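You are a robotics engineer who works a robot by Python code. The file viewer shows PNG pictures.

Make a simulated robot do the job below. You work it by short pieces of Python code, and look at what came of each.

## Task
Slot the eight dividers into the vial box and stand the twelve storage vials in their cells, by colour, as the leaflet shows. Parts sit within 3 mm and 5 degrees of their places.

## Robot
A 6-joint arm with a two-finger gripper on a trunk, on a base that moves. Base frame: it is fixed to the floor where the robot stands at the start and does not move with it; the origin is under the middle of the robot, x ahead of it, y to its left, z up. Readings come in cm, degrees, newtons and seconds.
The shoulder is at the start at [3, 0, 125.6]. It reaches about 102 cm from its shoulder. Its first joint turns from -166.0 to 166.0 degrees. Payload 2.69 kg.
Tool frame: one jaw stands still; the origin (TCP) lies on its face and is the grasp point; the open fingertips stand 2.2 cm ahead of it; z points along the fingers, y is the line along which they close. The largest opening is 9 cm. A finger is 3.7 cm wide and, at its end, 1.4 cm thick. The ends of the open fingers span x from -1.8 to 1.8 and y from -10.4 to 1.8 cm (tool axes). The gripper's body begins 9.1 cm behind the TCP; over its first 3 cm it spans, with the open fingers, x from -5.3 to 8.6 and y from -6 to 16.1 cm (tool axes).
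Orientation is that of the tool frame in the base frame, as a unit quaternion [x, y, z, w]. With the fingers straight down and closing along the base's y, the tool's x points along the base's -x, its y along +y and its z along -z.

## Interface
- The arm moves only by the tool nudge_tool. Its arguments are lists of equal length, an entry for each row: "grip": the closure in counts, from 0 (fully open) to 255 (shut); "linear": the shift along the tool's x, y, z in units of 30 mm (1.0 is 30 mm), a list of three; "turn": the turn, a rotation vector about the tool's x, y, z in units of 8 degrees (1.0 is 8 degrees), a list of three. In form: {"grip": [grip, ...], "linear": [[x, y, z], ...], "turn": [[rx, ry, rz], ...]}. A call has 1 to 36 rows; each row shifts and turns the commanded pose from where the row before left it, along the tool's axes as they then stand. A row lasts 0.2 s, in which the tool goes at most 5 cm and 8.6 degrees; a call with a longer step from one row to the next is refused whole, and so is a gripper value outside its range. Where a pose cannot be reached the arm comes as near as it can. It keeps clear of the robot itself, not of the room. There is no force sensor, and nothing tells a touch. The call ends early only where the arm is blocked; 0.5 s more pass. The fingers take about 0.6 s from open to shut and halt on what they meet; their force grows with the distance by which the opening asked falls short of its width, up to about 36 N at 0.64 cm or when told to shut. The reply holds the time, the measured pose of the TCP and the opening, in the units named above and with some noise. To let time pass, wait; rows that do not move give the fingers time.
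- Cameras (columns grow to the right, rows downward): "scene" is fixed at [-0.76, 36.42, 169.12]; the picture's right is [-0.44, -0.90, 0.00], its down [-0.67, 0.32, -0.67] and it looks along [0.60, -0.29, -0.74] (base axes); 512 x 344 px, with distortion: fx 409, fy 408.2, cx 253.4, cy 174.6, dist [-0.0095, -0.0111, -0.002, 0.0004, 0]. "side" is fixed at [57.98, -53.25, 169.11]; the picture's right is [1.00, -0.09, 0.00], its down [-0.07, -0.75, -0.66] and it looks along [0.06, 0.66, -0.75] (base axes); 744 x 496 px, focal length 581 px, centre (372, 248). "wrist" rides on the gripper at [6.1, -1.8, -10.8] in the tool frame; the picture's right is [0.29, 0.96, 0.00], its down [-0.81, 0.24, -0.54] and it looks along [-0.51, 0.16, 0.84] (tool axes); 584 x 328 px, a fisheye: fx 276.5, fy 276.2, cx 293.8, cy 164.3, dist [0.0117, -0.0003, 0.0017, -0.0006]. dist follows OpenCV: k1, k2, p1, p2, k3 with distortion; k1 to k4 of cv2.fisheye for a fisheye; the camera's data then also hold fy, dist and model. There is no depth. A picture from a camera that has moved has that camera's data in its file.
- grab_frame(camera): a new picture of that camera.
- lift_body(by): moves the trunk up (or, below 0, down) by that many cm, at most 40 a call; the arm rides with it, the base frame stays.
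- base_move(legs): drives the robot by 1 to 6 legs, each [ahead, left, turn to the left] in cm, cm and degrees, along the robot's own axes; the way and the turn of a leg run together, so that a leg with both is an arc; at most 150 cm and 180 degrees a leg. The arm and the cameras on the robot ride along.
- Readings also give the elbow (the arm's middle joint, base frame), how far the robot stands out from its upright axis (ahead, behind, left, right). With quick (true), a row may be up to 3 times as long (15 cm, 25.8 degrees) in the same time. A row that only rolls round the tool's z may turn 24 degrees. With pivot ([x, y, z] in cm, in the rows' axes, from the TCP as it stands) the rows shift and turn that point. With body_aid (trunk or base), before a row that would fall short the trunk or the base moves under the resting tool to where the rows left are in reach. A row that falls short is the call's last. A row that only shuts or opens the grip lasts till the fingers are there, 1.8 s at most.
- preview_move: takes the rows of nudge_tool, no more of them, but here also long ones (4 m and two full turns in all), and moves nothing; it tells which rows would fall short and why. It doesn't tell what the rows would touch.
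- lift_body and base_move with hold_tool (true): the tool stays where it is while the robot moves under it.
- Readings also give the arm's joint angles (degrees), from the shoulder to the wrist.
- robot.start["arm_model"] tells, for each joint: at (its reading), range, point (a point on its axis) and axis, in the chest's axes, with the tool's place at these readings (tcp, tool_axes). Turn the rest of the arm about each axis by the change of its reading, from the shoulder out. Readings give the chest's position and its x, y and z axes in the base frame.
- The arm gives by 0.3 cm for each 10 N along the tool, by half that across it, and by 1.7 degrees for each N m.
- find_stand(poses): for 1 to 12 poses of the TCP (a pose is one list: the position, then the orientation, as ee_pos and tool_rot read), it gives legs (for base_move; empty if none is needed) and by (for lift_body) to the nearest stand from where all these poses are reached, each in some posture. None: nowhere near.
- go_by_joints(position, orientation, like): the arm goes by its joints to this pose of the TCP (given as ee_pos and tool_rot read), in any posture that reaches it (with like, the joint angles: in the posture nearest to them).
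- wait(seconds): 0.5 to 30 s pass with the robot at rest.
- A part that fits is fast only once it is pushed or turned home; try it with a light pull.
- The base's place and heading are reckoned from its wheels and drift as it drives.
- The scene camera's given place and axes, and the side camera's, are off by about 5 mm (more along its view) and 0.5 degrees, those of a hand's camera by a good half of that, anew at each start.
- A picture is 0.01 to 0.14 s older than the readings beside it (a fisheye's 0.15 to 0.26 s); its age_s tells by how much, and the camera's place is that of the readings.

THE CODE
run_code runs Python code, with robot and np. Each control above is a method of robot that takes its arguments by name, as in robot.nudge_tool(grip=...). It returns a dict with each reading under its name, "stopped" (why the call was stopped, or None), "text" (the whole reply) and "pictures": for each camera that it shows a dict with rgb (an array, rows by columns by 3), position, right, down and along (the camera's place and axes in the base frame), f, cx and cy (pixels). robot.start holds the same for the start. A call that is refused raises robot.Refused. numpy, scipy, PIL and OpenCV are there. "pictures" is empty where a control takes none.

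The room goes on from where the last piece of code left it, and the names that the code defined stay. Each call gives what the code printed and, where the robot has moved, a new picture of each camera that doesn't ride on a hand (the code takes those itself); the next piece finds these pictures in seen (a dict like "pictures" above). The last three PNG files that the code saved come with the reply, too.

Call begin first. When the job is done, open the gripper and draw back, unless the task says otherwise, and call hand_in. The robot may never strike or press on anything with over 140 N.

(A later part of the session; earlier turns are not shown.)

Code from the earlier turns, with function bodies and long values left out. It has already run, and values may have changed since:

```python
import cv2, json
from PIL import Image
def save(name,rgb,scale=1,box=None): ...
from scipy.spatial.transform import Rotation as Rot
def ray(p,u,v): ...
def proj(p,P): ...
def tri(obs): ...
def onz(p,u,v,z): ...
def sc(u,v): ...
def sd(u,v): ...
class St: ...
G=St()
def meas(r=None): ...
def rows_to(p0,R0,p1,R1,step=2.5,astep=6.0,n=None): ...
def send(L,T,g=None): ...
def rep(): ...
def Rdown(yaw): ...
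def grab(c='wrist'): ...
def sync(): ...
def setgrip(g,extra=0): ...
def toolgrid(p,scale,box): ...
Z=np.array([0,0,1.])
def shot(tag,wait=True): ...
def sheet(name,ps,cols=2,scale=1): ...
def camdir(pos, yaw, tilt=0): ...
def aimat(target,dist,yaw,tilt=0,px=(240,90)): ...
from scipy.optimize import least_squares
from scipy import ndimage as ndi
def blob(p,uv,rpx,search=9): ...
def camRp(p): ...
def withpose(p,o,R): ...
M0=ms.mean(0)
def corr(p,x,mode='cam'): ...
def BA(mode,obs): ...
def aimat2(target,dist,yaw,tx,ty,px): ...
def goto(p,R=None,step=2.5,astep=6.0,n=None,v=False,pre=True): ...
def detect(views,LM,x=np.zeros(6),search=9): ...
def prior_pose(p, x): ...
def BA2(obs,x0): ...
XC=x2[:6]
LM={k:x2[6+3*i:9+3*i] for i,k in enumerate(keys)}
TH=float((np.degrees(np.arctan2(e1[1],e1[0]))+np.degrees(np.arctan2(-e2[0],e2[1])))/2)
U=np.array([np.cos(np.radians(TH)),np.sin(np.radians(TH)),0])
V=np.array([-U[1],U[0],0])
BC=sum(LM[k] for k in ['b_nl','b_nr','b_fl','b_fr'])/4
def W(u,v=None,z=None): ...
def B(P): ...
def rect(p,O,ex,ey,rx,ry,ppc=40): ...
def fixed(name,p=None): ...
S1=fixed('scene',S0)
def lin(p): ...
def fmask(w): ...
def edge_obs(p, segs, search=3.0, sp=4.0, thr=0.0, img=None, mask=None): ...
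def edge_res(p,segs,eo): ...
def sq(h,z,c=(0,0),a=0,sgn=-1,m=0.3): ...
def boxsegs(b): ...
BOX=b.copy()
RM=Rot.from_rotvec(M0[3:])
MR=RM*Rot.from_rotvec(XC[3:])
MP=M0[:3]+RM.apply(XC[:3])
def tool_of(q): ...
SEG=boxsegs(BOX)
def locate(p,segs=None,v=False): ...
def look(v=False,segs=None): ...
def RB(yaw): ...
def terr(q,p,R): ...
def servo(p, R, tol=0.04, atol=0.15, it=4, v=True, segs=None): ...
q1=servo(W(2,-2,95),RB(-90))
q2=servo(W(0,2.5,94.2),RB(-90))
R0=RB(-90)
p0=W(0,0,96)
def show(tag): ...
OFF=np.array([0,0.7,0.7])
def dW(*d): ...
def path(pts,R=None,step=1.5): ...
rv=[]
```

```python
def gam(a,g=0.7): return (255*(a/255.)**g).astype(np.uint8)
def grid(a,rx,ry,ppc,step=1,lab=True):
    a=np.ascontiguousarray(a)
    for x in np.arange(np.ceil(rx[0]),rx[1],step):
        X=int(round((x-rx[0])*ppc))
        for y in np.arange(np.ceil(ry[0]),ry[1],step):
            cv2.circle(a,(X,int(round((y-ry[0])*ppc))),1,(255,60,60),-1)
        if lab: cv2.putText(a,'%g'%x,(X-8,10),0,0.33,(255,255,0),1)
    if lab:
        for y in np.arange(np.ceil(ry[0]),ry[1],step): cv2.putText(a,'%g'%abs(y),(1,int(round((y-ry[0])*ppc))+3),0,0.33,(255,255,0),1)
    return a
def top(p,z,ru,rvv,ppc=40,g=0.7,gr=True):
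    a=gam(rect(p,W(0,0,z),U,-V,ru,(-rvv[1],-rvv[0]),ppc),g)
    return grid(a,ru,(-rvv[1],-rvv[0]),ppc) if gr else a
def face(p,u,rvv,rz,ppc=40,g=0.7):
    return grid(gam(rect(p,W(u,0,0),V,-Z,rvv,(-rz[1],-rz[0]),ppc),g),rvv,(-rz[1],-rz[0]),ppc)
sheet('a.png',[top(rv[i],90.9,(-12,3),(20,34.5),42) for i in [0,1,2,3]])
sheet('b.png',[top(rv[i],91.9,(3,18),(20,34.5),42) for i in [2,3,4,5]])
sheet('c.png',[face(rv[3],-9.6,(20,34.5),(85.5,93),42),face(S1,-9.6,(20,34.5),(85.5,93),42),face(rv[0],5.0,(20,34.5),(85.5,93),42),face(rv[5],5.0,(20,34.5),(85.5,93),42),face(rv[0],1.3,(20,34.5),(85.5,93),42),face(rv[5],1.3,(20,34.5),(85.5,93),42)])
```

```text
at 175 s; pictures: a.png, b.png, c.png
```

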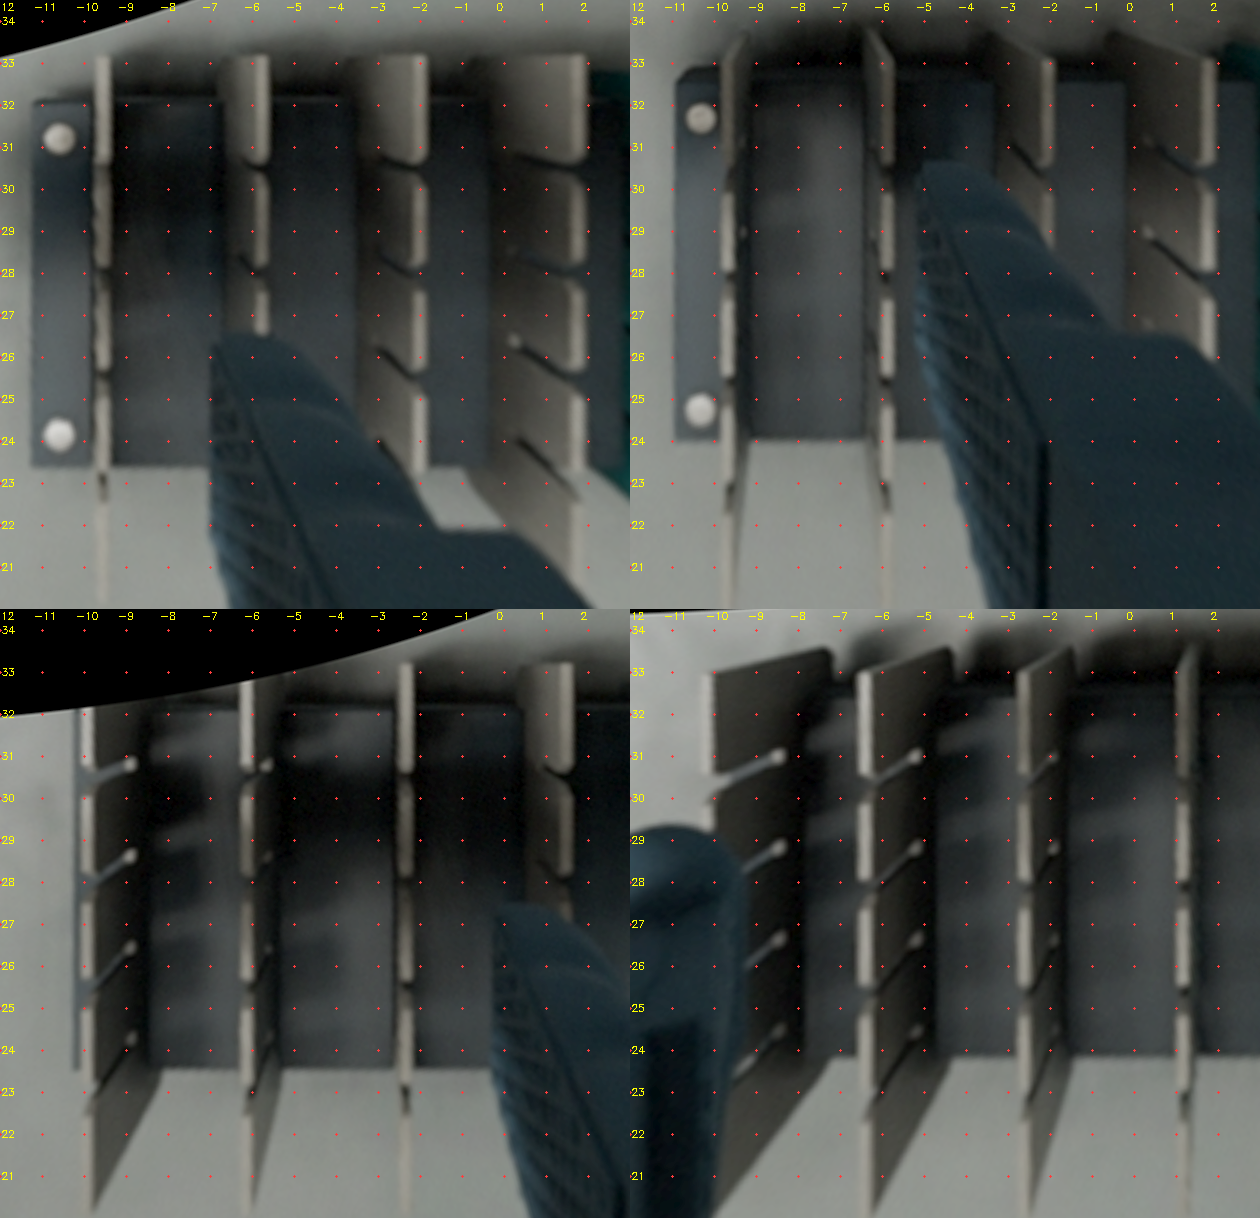

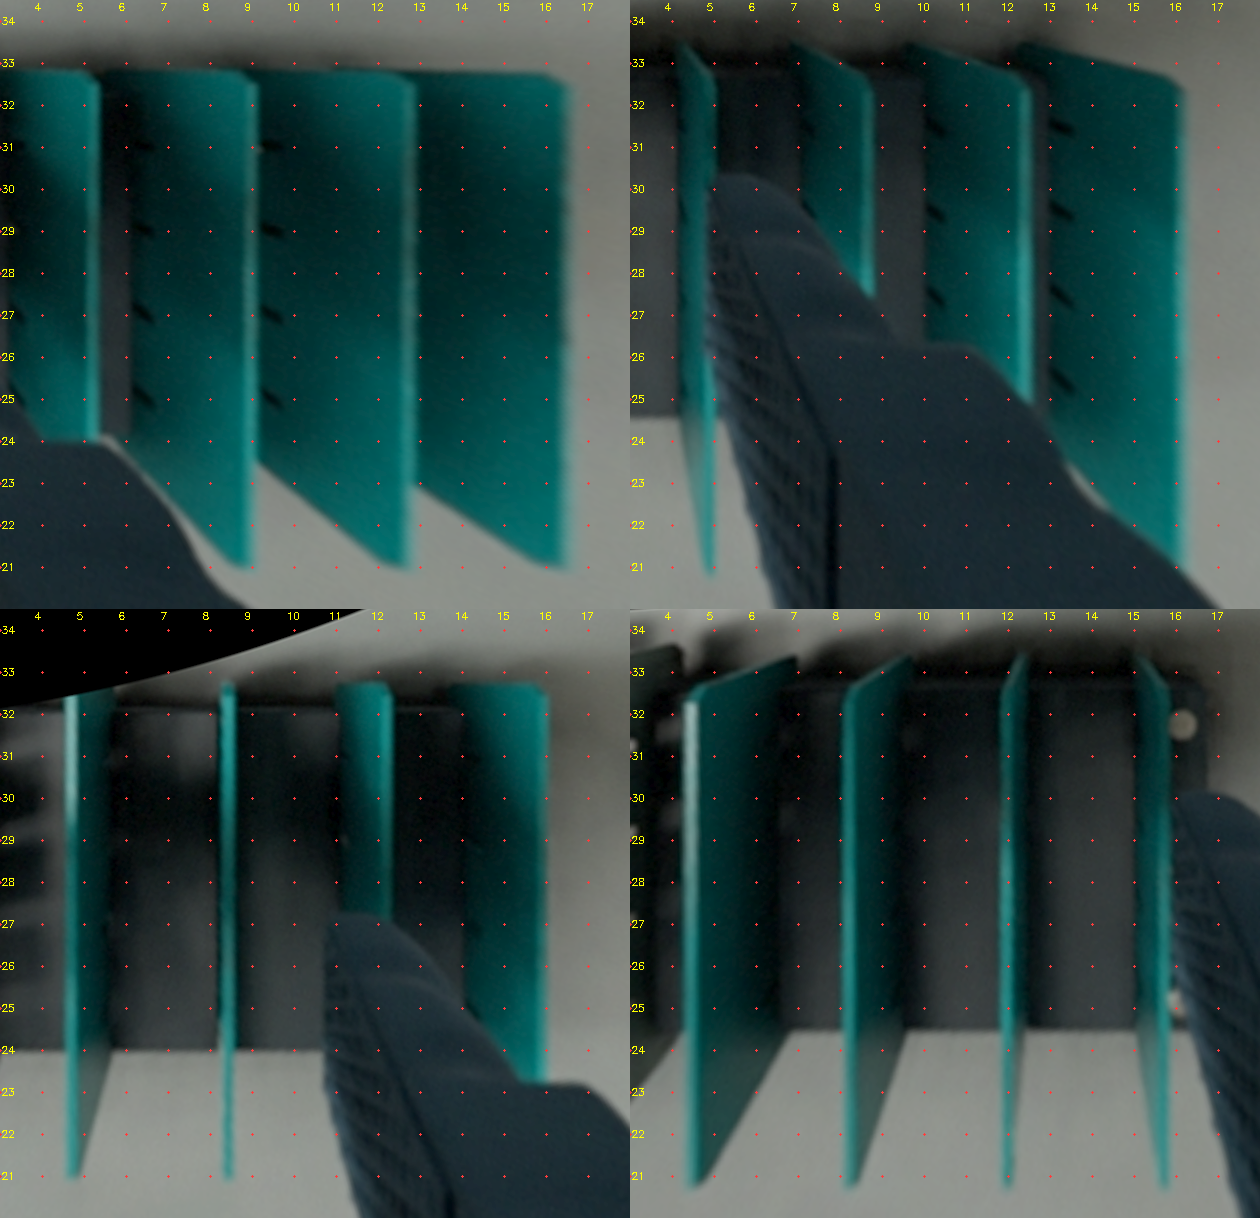

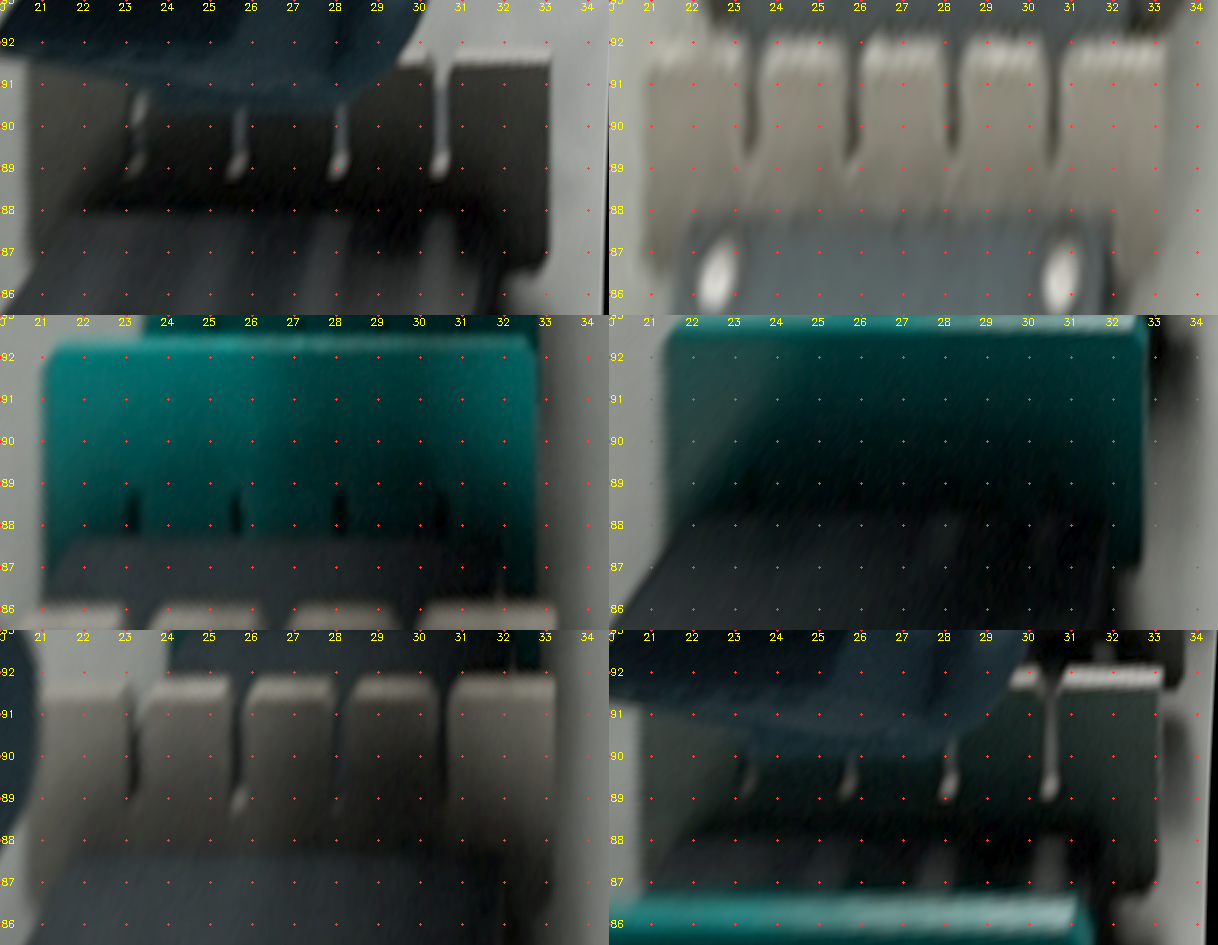

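```python
DU=[-9.57,-5.95,-2.33,1.27,4.9,8.5,12.08,15.7]; DV=26.93
def wcount(w): return int(round(255*(1-w/9.0)))
def servo(p,R,tol=(0.05,0.05,0.1),atol=0.2,it=4,v=True,segs=None,off=None):
    p=np.array(p,float); off=dW(*OFF) if off is None else off
    path([p+off,p],R)
    for i in range(it+1):
        q=look(segs=segs); e,a=terr(q,p,R)
        if v: print('  servo',i,e.round(2),a.round(2))
        if ((np.abs(e)<np.array(tol)).all() and np.abs(a).max()<atol) or i==it: break
        g=1.0 if i==0 else 0.7
        G.p=G.p+g*(q['tp']-p); 
        aa=(q['tR']*R.inv()).as_rotvec()
        G.R=Rot.from_rotvec(g*aa)*G.R
        path([p+off,p],R)
    return q
def ridge_u(q,u0,ztop,vs,half=0.5):
    # centre of the bright top face, in u
    us=np.arange(-half,half+1e-6,0.02); g=q['rgb'].astype(np.float32).mean(2); out=[]
    for v in vs:
        pr=0
        for dv in np.linspace(-.4,.4,9):
            uv=proj(q,W(np.stack([u0+us,np.full_like(us,v+dv),np.full_like(us,ztop)],1)))
            pr=pr+ndi.map_coordinates(g,[uv[:,1],uv[:,0]],order=1)
        d=np.gradient(ndi.gaussian_filter1d(pr,1.5)); k=15
        sc_=d[:-k]-d[k:]; j=np.argmax(sc_); out.append(u0+us[j]+0.15)
    return np.array(out)
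setgrip(wcount(2.0))
goto(W(DU[0]+0.35,DV,98),RB(-90))
q=servo(W(DU[0]+0.35,DV,94.5),RB(-90),tol=(0.06,0.08,0.15))
print(ridge_u(q,DU[0],91.65,[29.3,31.2,32.2]))
save('a.png',gam(q['rgb']),2)
```

```text
servo 0 [0.4  0.03 0.07] [-0.18  0.1  -0.29]
  servo 1 [-0.09  0.09 -0.09] [ 0.17 -0.1   0.25]
  servo 2 [ 0.01 -0.1   0.12] [ 0.1  -0.02 -0.32]
  servo 3 [ 0.1   0.01 -0.02] [0.07 0.05 0.23]
  servo 4 [-0.14 -0.1  -0.03] [0.08 0.07 0.28]
[-9.62 -9.62 -9.6 ]
at 186 s; pictures: scene, side, a.png
```

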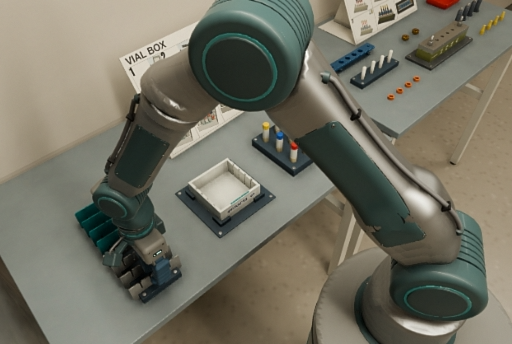

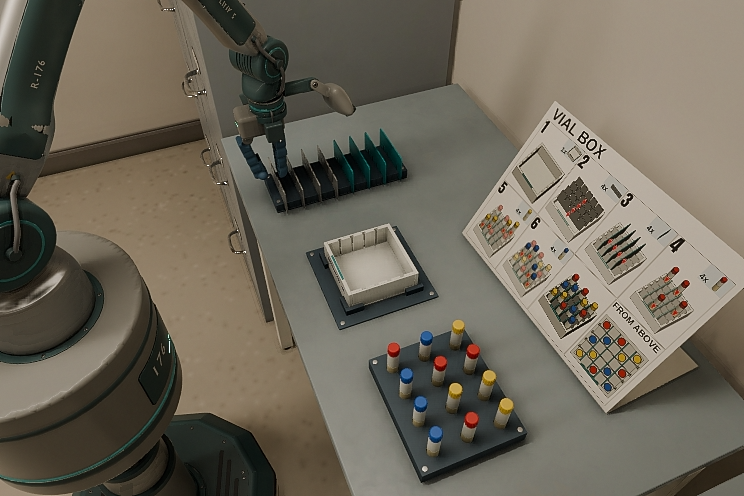

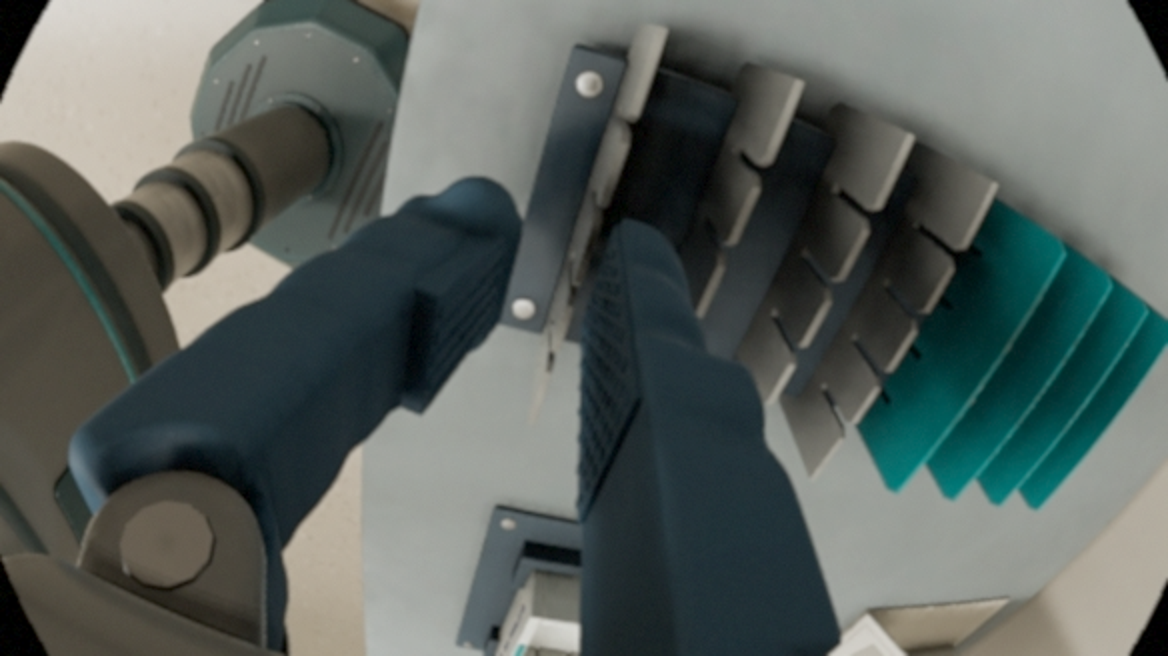

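```python
def here(q): 
    G.p,G.R=q['tp'],q['tR']
def pos(q): 
    return B(q['tp']).round(2)
here(q)
goto(W(DU[0]+0.42,DV,94.4),RB(-90))
q=look(); print(pos(q))
goto(G.p+dW(0,0,-3.5),step=1.0)
q=look(v=True); print(pos(q),terr(q,G.p,RB(-90)), ridge_u(q,DU[0],91.65,[30,31.2,32.2]))
save('a.png',gam(q['rgb']),2)
d=fixed('side'); save('b.png',d['rgb'],6,(230,110,340,230))
```

```text
[-9.14 26.99 94.4 ]
loc: edges 0 pts 1 med 3.6286070168526803 d [ 0.032 -0.021  0.005] [-0.01 -0.01  0.  ]
[-9.22 26.9  90.88] (array([-0.07417863, -0.03376332, -0.01556346]), array([-0.25886294, -0.29291027, -0.3493484 ])) [-9.58 -9.56 -9.54]
at 188 s; pictures: scene, side, a.png, b.png
```

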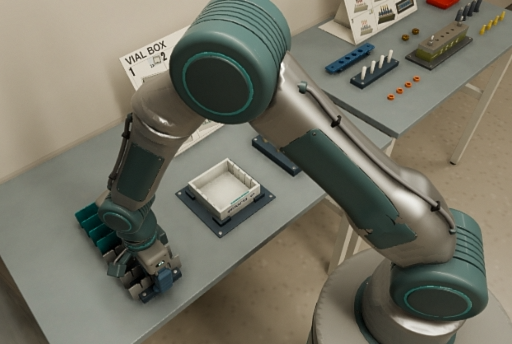

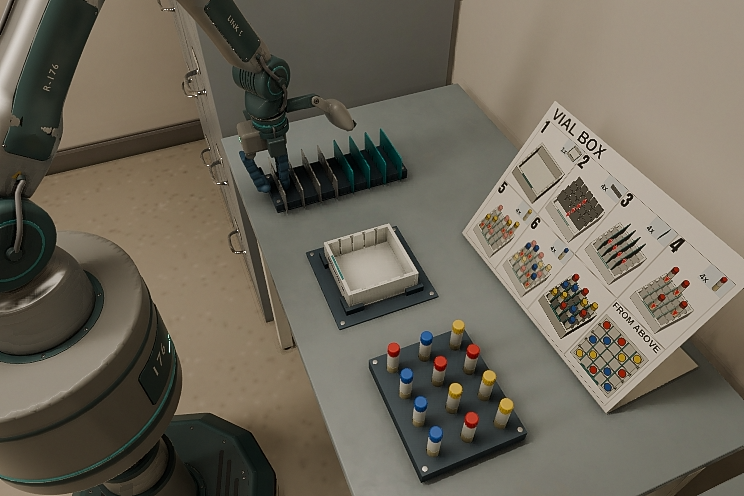

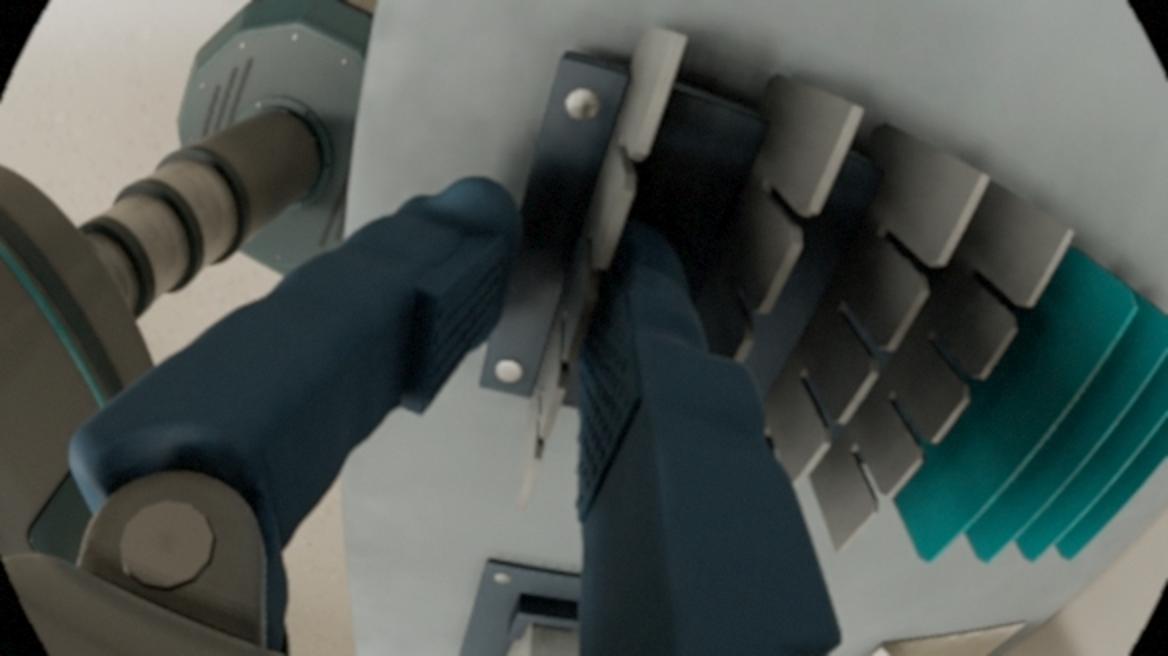

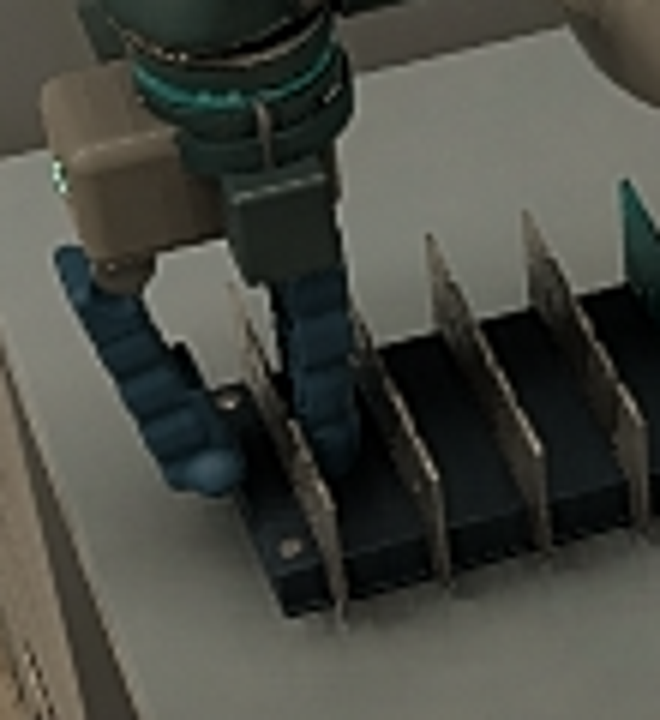

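```python
def ramp(g1,n=5,hold=2):
    gs=[int(round(x)) for x in np.linspace(G.grip,g1,n+1)[1:]]+[int(g1)]*hold
    z=[[0.0,0.0,1e-6]]*len(gs)
    r=send(z,[[0,0,0]]*len(gs),gs); G.grip=int(g1); return r['width']
def totool(q): 
    return withpose(q,MP,MR)
goto(G.p+dW(-0.17,0,0))
q=look(); print(pos(q), ridge_u(q,DU[0],91.65,[30,31.2,32.2]))
qa=q
print(ramp(255,4))
q=look(); print(pos(q),terr(q,G.p,RB(-90)), ridge_u(q,DU[0],91.65,[30,31.2,32.2]))
qb=q
save('a.png',np.hstack([gam(qa['rgb'])[:260,200:400],gam(qb['rgb'])[:260,200:400]]),3)
```

```text
[-9.19 26.9  90.89] [-9.44 -9.44 -9.42]
0.23
[-9.37 26.93 90.9 ] (array([-0.05002594, -0.00121586,  0.00125098]), array([-0.37774872,  0.13677642, -0.28801943])) [-9.44 -9.42 -9.42]
at 197 s; pictures: scene, side, a.png
```

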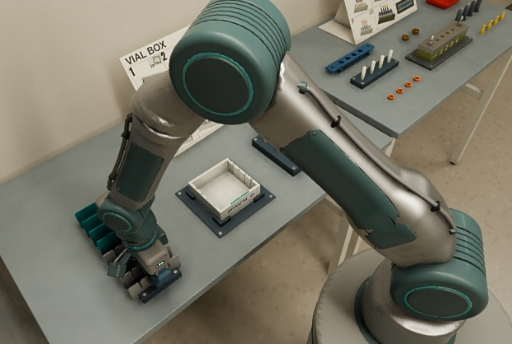

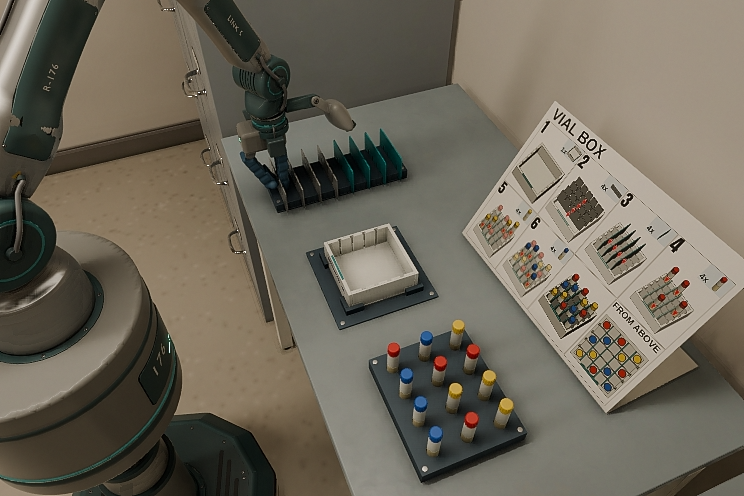

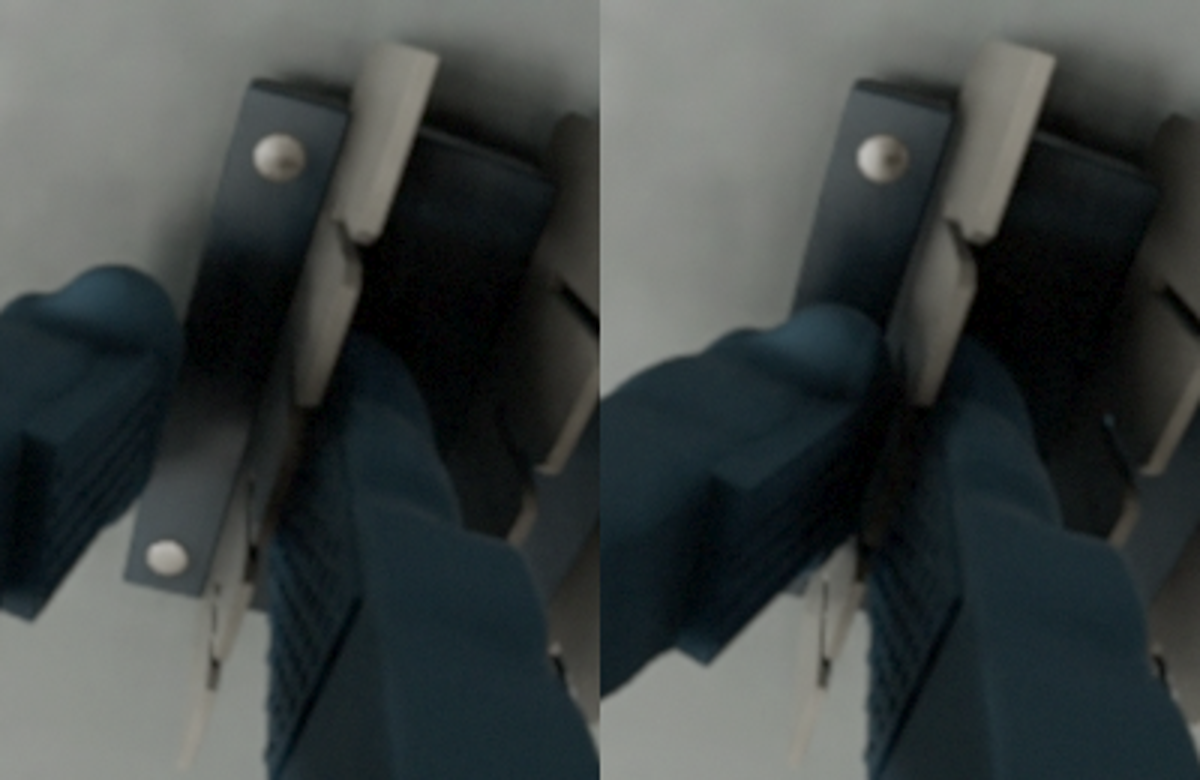

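```python
goto(G.p+dW(0,0,2.2),step=0.5); goto(G.p+dW(0,0,6),step=1.5)
q=look(); print(pos(q),G.last['width']); qc=q
def inhand(q,y=-0.15,ppc=60,g=0.7,rx=(-7.5,7.5),rz=(-2,6.5)):
    t=totool(q)
    return grid(gam(rect(t,np.array([0,y,0]),np.array([1.,0,0]),np.array([0,0,1.]),rx,rz,ppc),g),rx,rz,ppc)
save('a.png',np.hstack([gam(qb['rgb'])[:260,200:400],gam(qc['rgb'])[:260,200:400]]),3)
sc_=fixed('scene')
def inhand_fixed(c,q,y=-0.25,ppc=60,rx=(-7.5,7.5),rz=(-2,6.5)):
    return grid(gam(rect(c,q['tp']+q['tR'].apply([0,y,0]),q['tR'].apply([1,0,0]),q['tR'].apply([0,0,1]),rx,rz,ppc)),rx,rz,ppc)
save('b.png',np.vstack([inhand(q,-0.25),inhand_fixed(sc_,q)]))
```

```text
[-9.45 27.05 98.97] 0.23
at 200 s; pictures: scene, side, a.png, b.png
```

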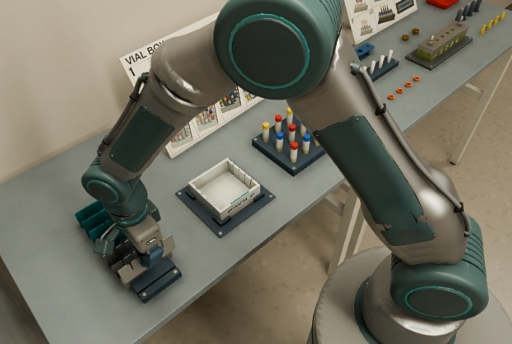

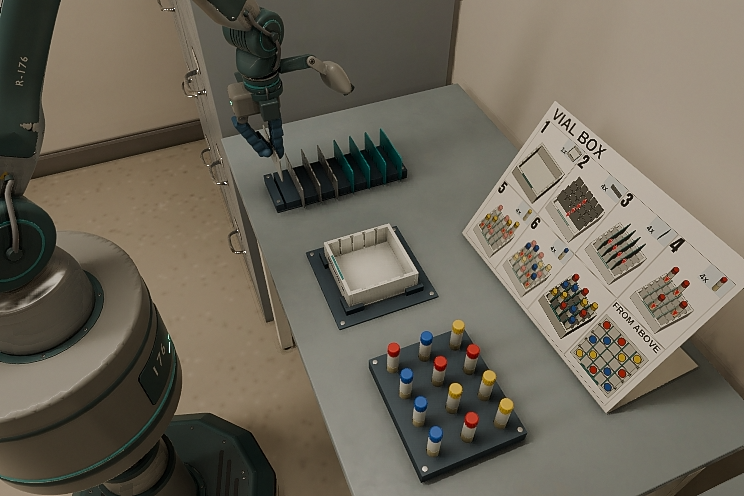

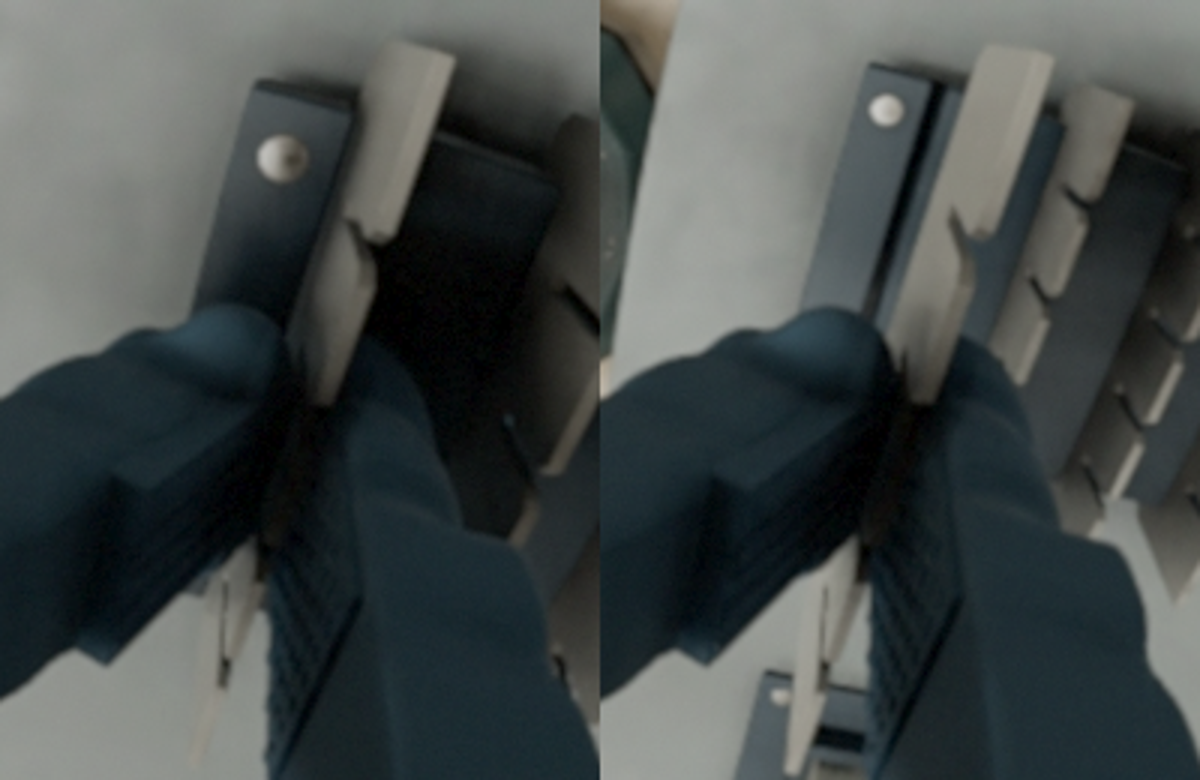

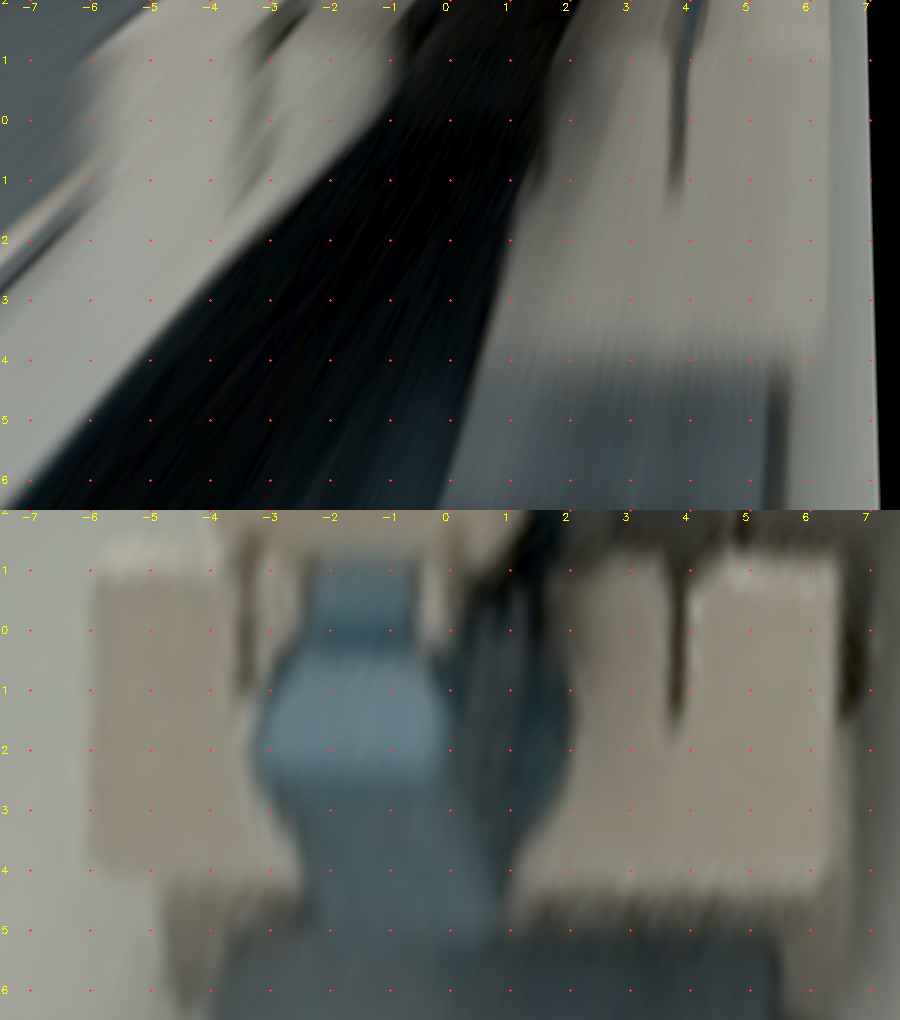

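```python
GREY=dict(L=6.2,H=5.15,t=0.3)
def hand_T(h):
    # h: x0, ztop, roll(deg), y0, tilt(deg), yaw(deg); divider frame: origin top centre of the far face, z down
    R=Rot.from_euler('yxz',[h[2],h[4],h[5]],degrees=True); return np.array([h[0],h[3],h[1]]),R
def divsegs(h,D=GREY):
    o,R=hand_T(h); L,H,t=D['L'],D['H'],D['t']; P=lambda x,y,z:o+R.apply([x,y,z])
    S=[(P(4.2,0,0),P(L-.25,0,0),None),(P(2.0,0,0),P(3.1,0,0),None),   # top, far face
       (P(2.0,-t,H),P(L-.5,-t,H),None),                                  # bottom, near face
       (P(L,-t,0.4),P(L,-t,H-.8),None),(P(L,-t+.05,0),P(L,-.05,0),None),  # +x end
       (P(-L+.4,0,0),P(-4.2,0,0),None),(P(-L,-t,0.3),P(-L,-t,2.5),None)]
    return S
def draw(q,segs,box,scale,g=0.7):
    a=np.array(Image.fromarray(gam(q['rgb'],g)).crop(box).resize(((box[2]-box[0])*scale,(box[3]-box[1])*scale),Image.BICUBIC))
    for s_ in segs:
        P0,P1=np.array(s_[0]),np.array(s_[1]); n=max(3,int(np.linalg.norm(P1-P0)*4))
        for u,v in proj(q,P0+np.linspace(0,1,n)[:,None]*(P1-P0)):
            cv2.circle(a,(int(round((u-box[0]+.5)*scale-.5)),int(round((v-box[1]+.5)*scale-.5))),1,(255,0,0),-1)
    return a
goto(W(-8.3,22.5,98.6))
q=look(); print(pos(q),G.last['width'])
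t=totool(q)
h=np.array([0.2,-0.8,-1.3,0.03,0,0])
save('a.png',np.hstack([draw(t,divsegs(h),(290,0,370,130),8),draw(t,divsegs(h),(240,150,320,280),8)]))
save('b.png',inhand(q,-0.27))
```

```text
[-8.41 22.69 98.69] 0.23
at 202 s; pictures: scene, side, a.png, b.png
```

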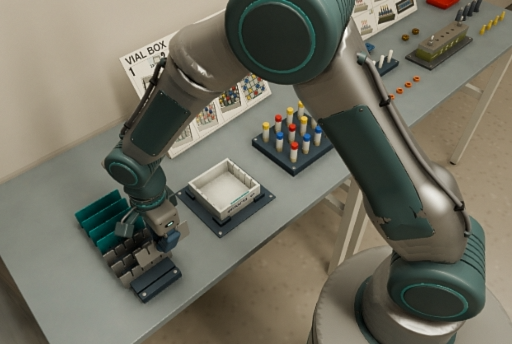

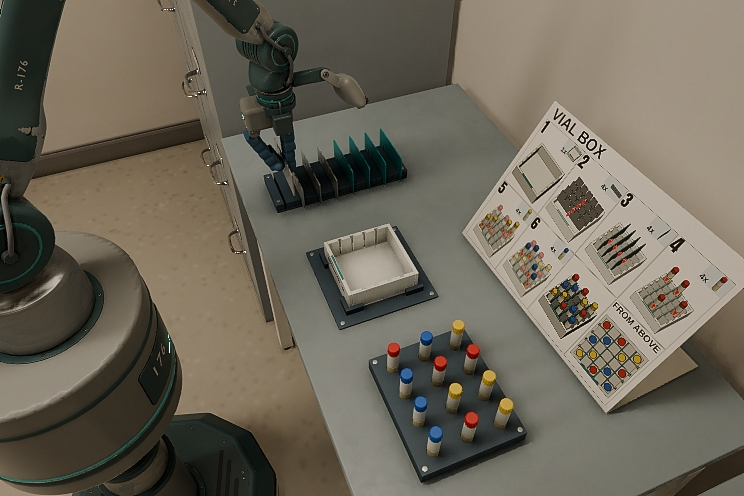

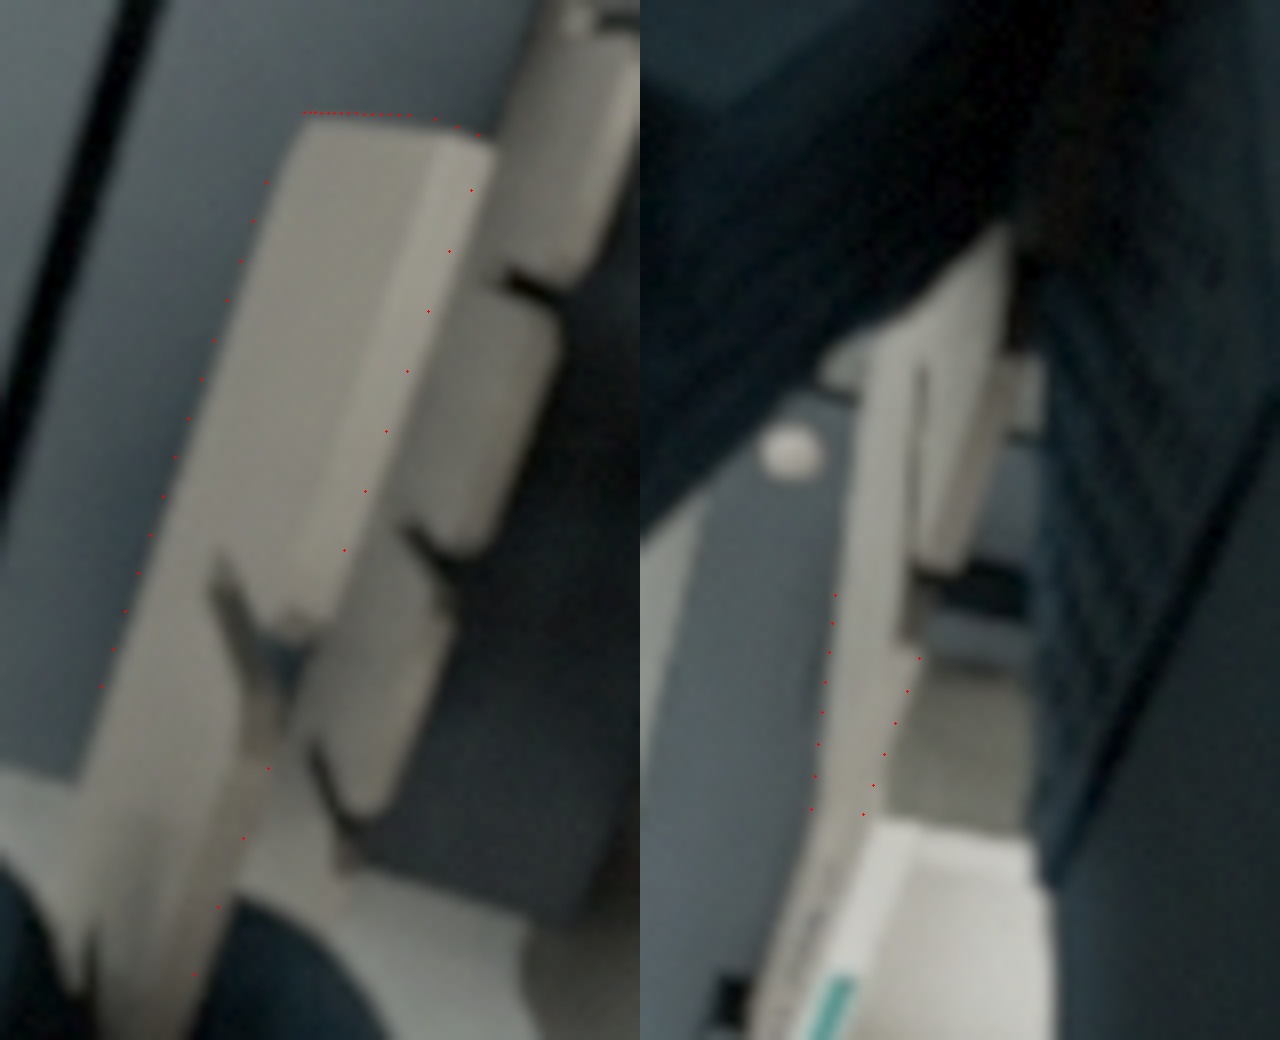

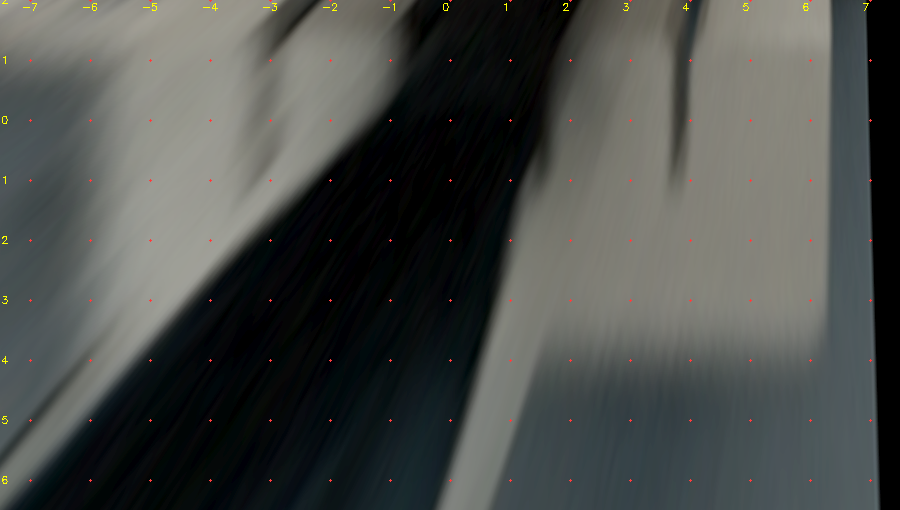

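```python
def divsegs(h,D=GREY):
    o,R=hand_T(h); L,H,t=D['L'],D['H'],D['t']; P=lambda x,y,z:o+R.apply([x,y,z])
    return [(P(4.2,0,0),P(L-.6,0,0),None),(P(2.0,0,0),P(3.1,0,0),None),
       (P(2.5,-t,H),P(L-.5,-t,H),None),
       (P(L,-t,0.6),P(L,-t,H-.9),None),(P(L,-t,0.8),P(L,-t,H-1.1),None),(P(L,-t,0.5),P(L,-t,H-1.3),None),
       (P(-L,-t,0.5),P(-L,-t,2.5),None)]
def fit_hand(q,h0,D=GREY,img=None,v=True):
    t=totool(q); h=np.array(h0,float); sig=np.array([1,0.12,3,0.05,0.25,0.1]); nomask=np.zeros((328,584),np.uint8)
    for srch in (4,2,1.5):
        eo=edge_obs(t,divsegs(h,D),srch,sp=1.5,mask=nomask,img=img)
        def f(x):
            r=edge_res(t,divsegs(x,D),eo)/0.25; r=np.sign(r)*np.sqrt(np.log1p(r**2))
            return np.r_[r,(x-np.array(h0))/sig]
        h=least_squares(f,h).x
    r=edge_res(t,divsegs(h,D),eo)
    if v: print('hand',h.round(3),'n',np.bincount([e[0] for e in eo],minlength=7),'med',np.median(np.abs(r)).round(2))
    return h
H0=fit_hand(q,[0.15,-0.77,-1.0,0.07,0,0])
a1=np.hstack([draw(t,divsegs(H0),(290,0,370,130),6),draw(t,divsegs(H0),(240,150,320,280),6)]); save('a.png',a1)
_fm=fmask
def fmask(w):
    m=_fm(w)
    if w<0.5: cv2.fillPoly(m,[np.int32([[322,8],[358,10],[322,120],[292,120]])],1)
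    return m
def tool_for(h,origin,Rd):
    o,R=hand_T(h); Rt=Rd*R.inv(); return origin-Rt.apply(o),Rt
OFF=np.array([0,1.5,0.8])
goto(W(0,8,99.5)); 
pt_,Rt_=tool_for(H0,W(3.6+0.15,0,91.02+0.4+5.15),RB(-90))
goto(pt_+dW(0,1.5,2),Rt_)
q=servo(pt_,Rt_,tol=(0.06,0.04,0.12),atol=0.25,it=6)
locate(q,v=True)
save('b.png',draw(q,SEG,(130,0,460,280),4))
```

```text
hand [ 0.131 -0.689 -0.726  0.079 -0.469  0.035] n [25 14 38  7  6  7 16] med 0.04
  servo 0 [-0.2   0.1   0.07] [-0.32  0.   -0.32]
  servo 1 [ 0.02 -0.05  0.12] [-0.05  0.07 -0.06]
  servo 2 [ 0.07 -0.06  0.02] [-0.11  0.07 -0.08]
  servo 3 [-0.15 -0.07 -0.04] [-0.09  0.07 -0.11]
  servo 4 [-0.24 -0.04 -0.05] [ 0.28 -0.26 -0.03]
  servo 5 [ 0.05 -0.13 -0.02] [-0.07  0.11 -0.14]
  servo 6 [ 0.11  0.03 -0.05] [ 0.08 -0.13  0.44]
loc: edges 148 pts 1 med 0.20984434842858204 d [0.042 0.006 0.041] [-0.01  0.05  0.04]
at 218 s; pictures: scene, side, a.png, b.png
```

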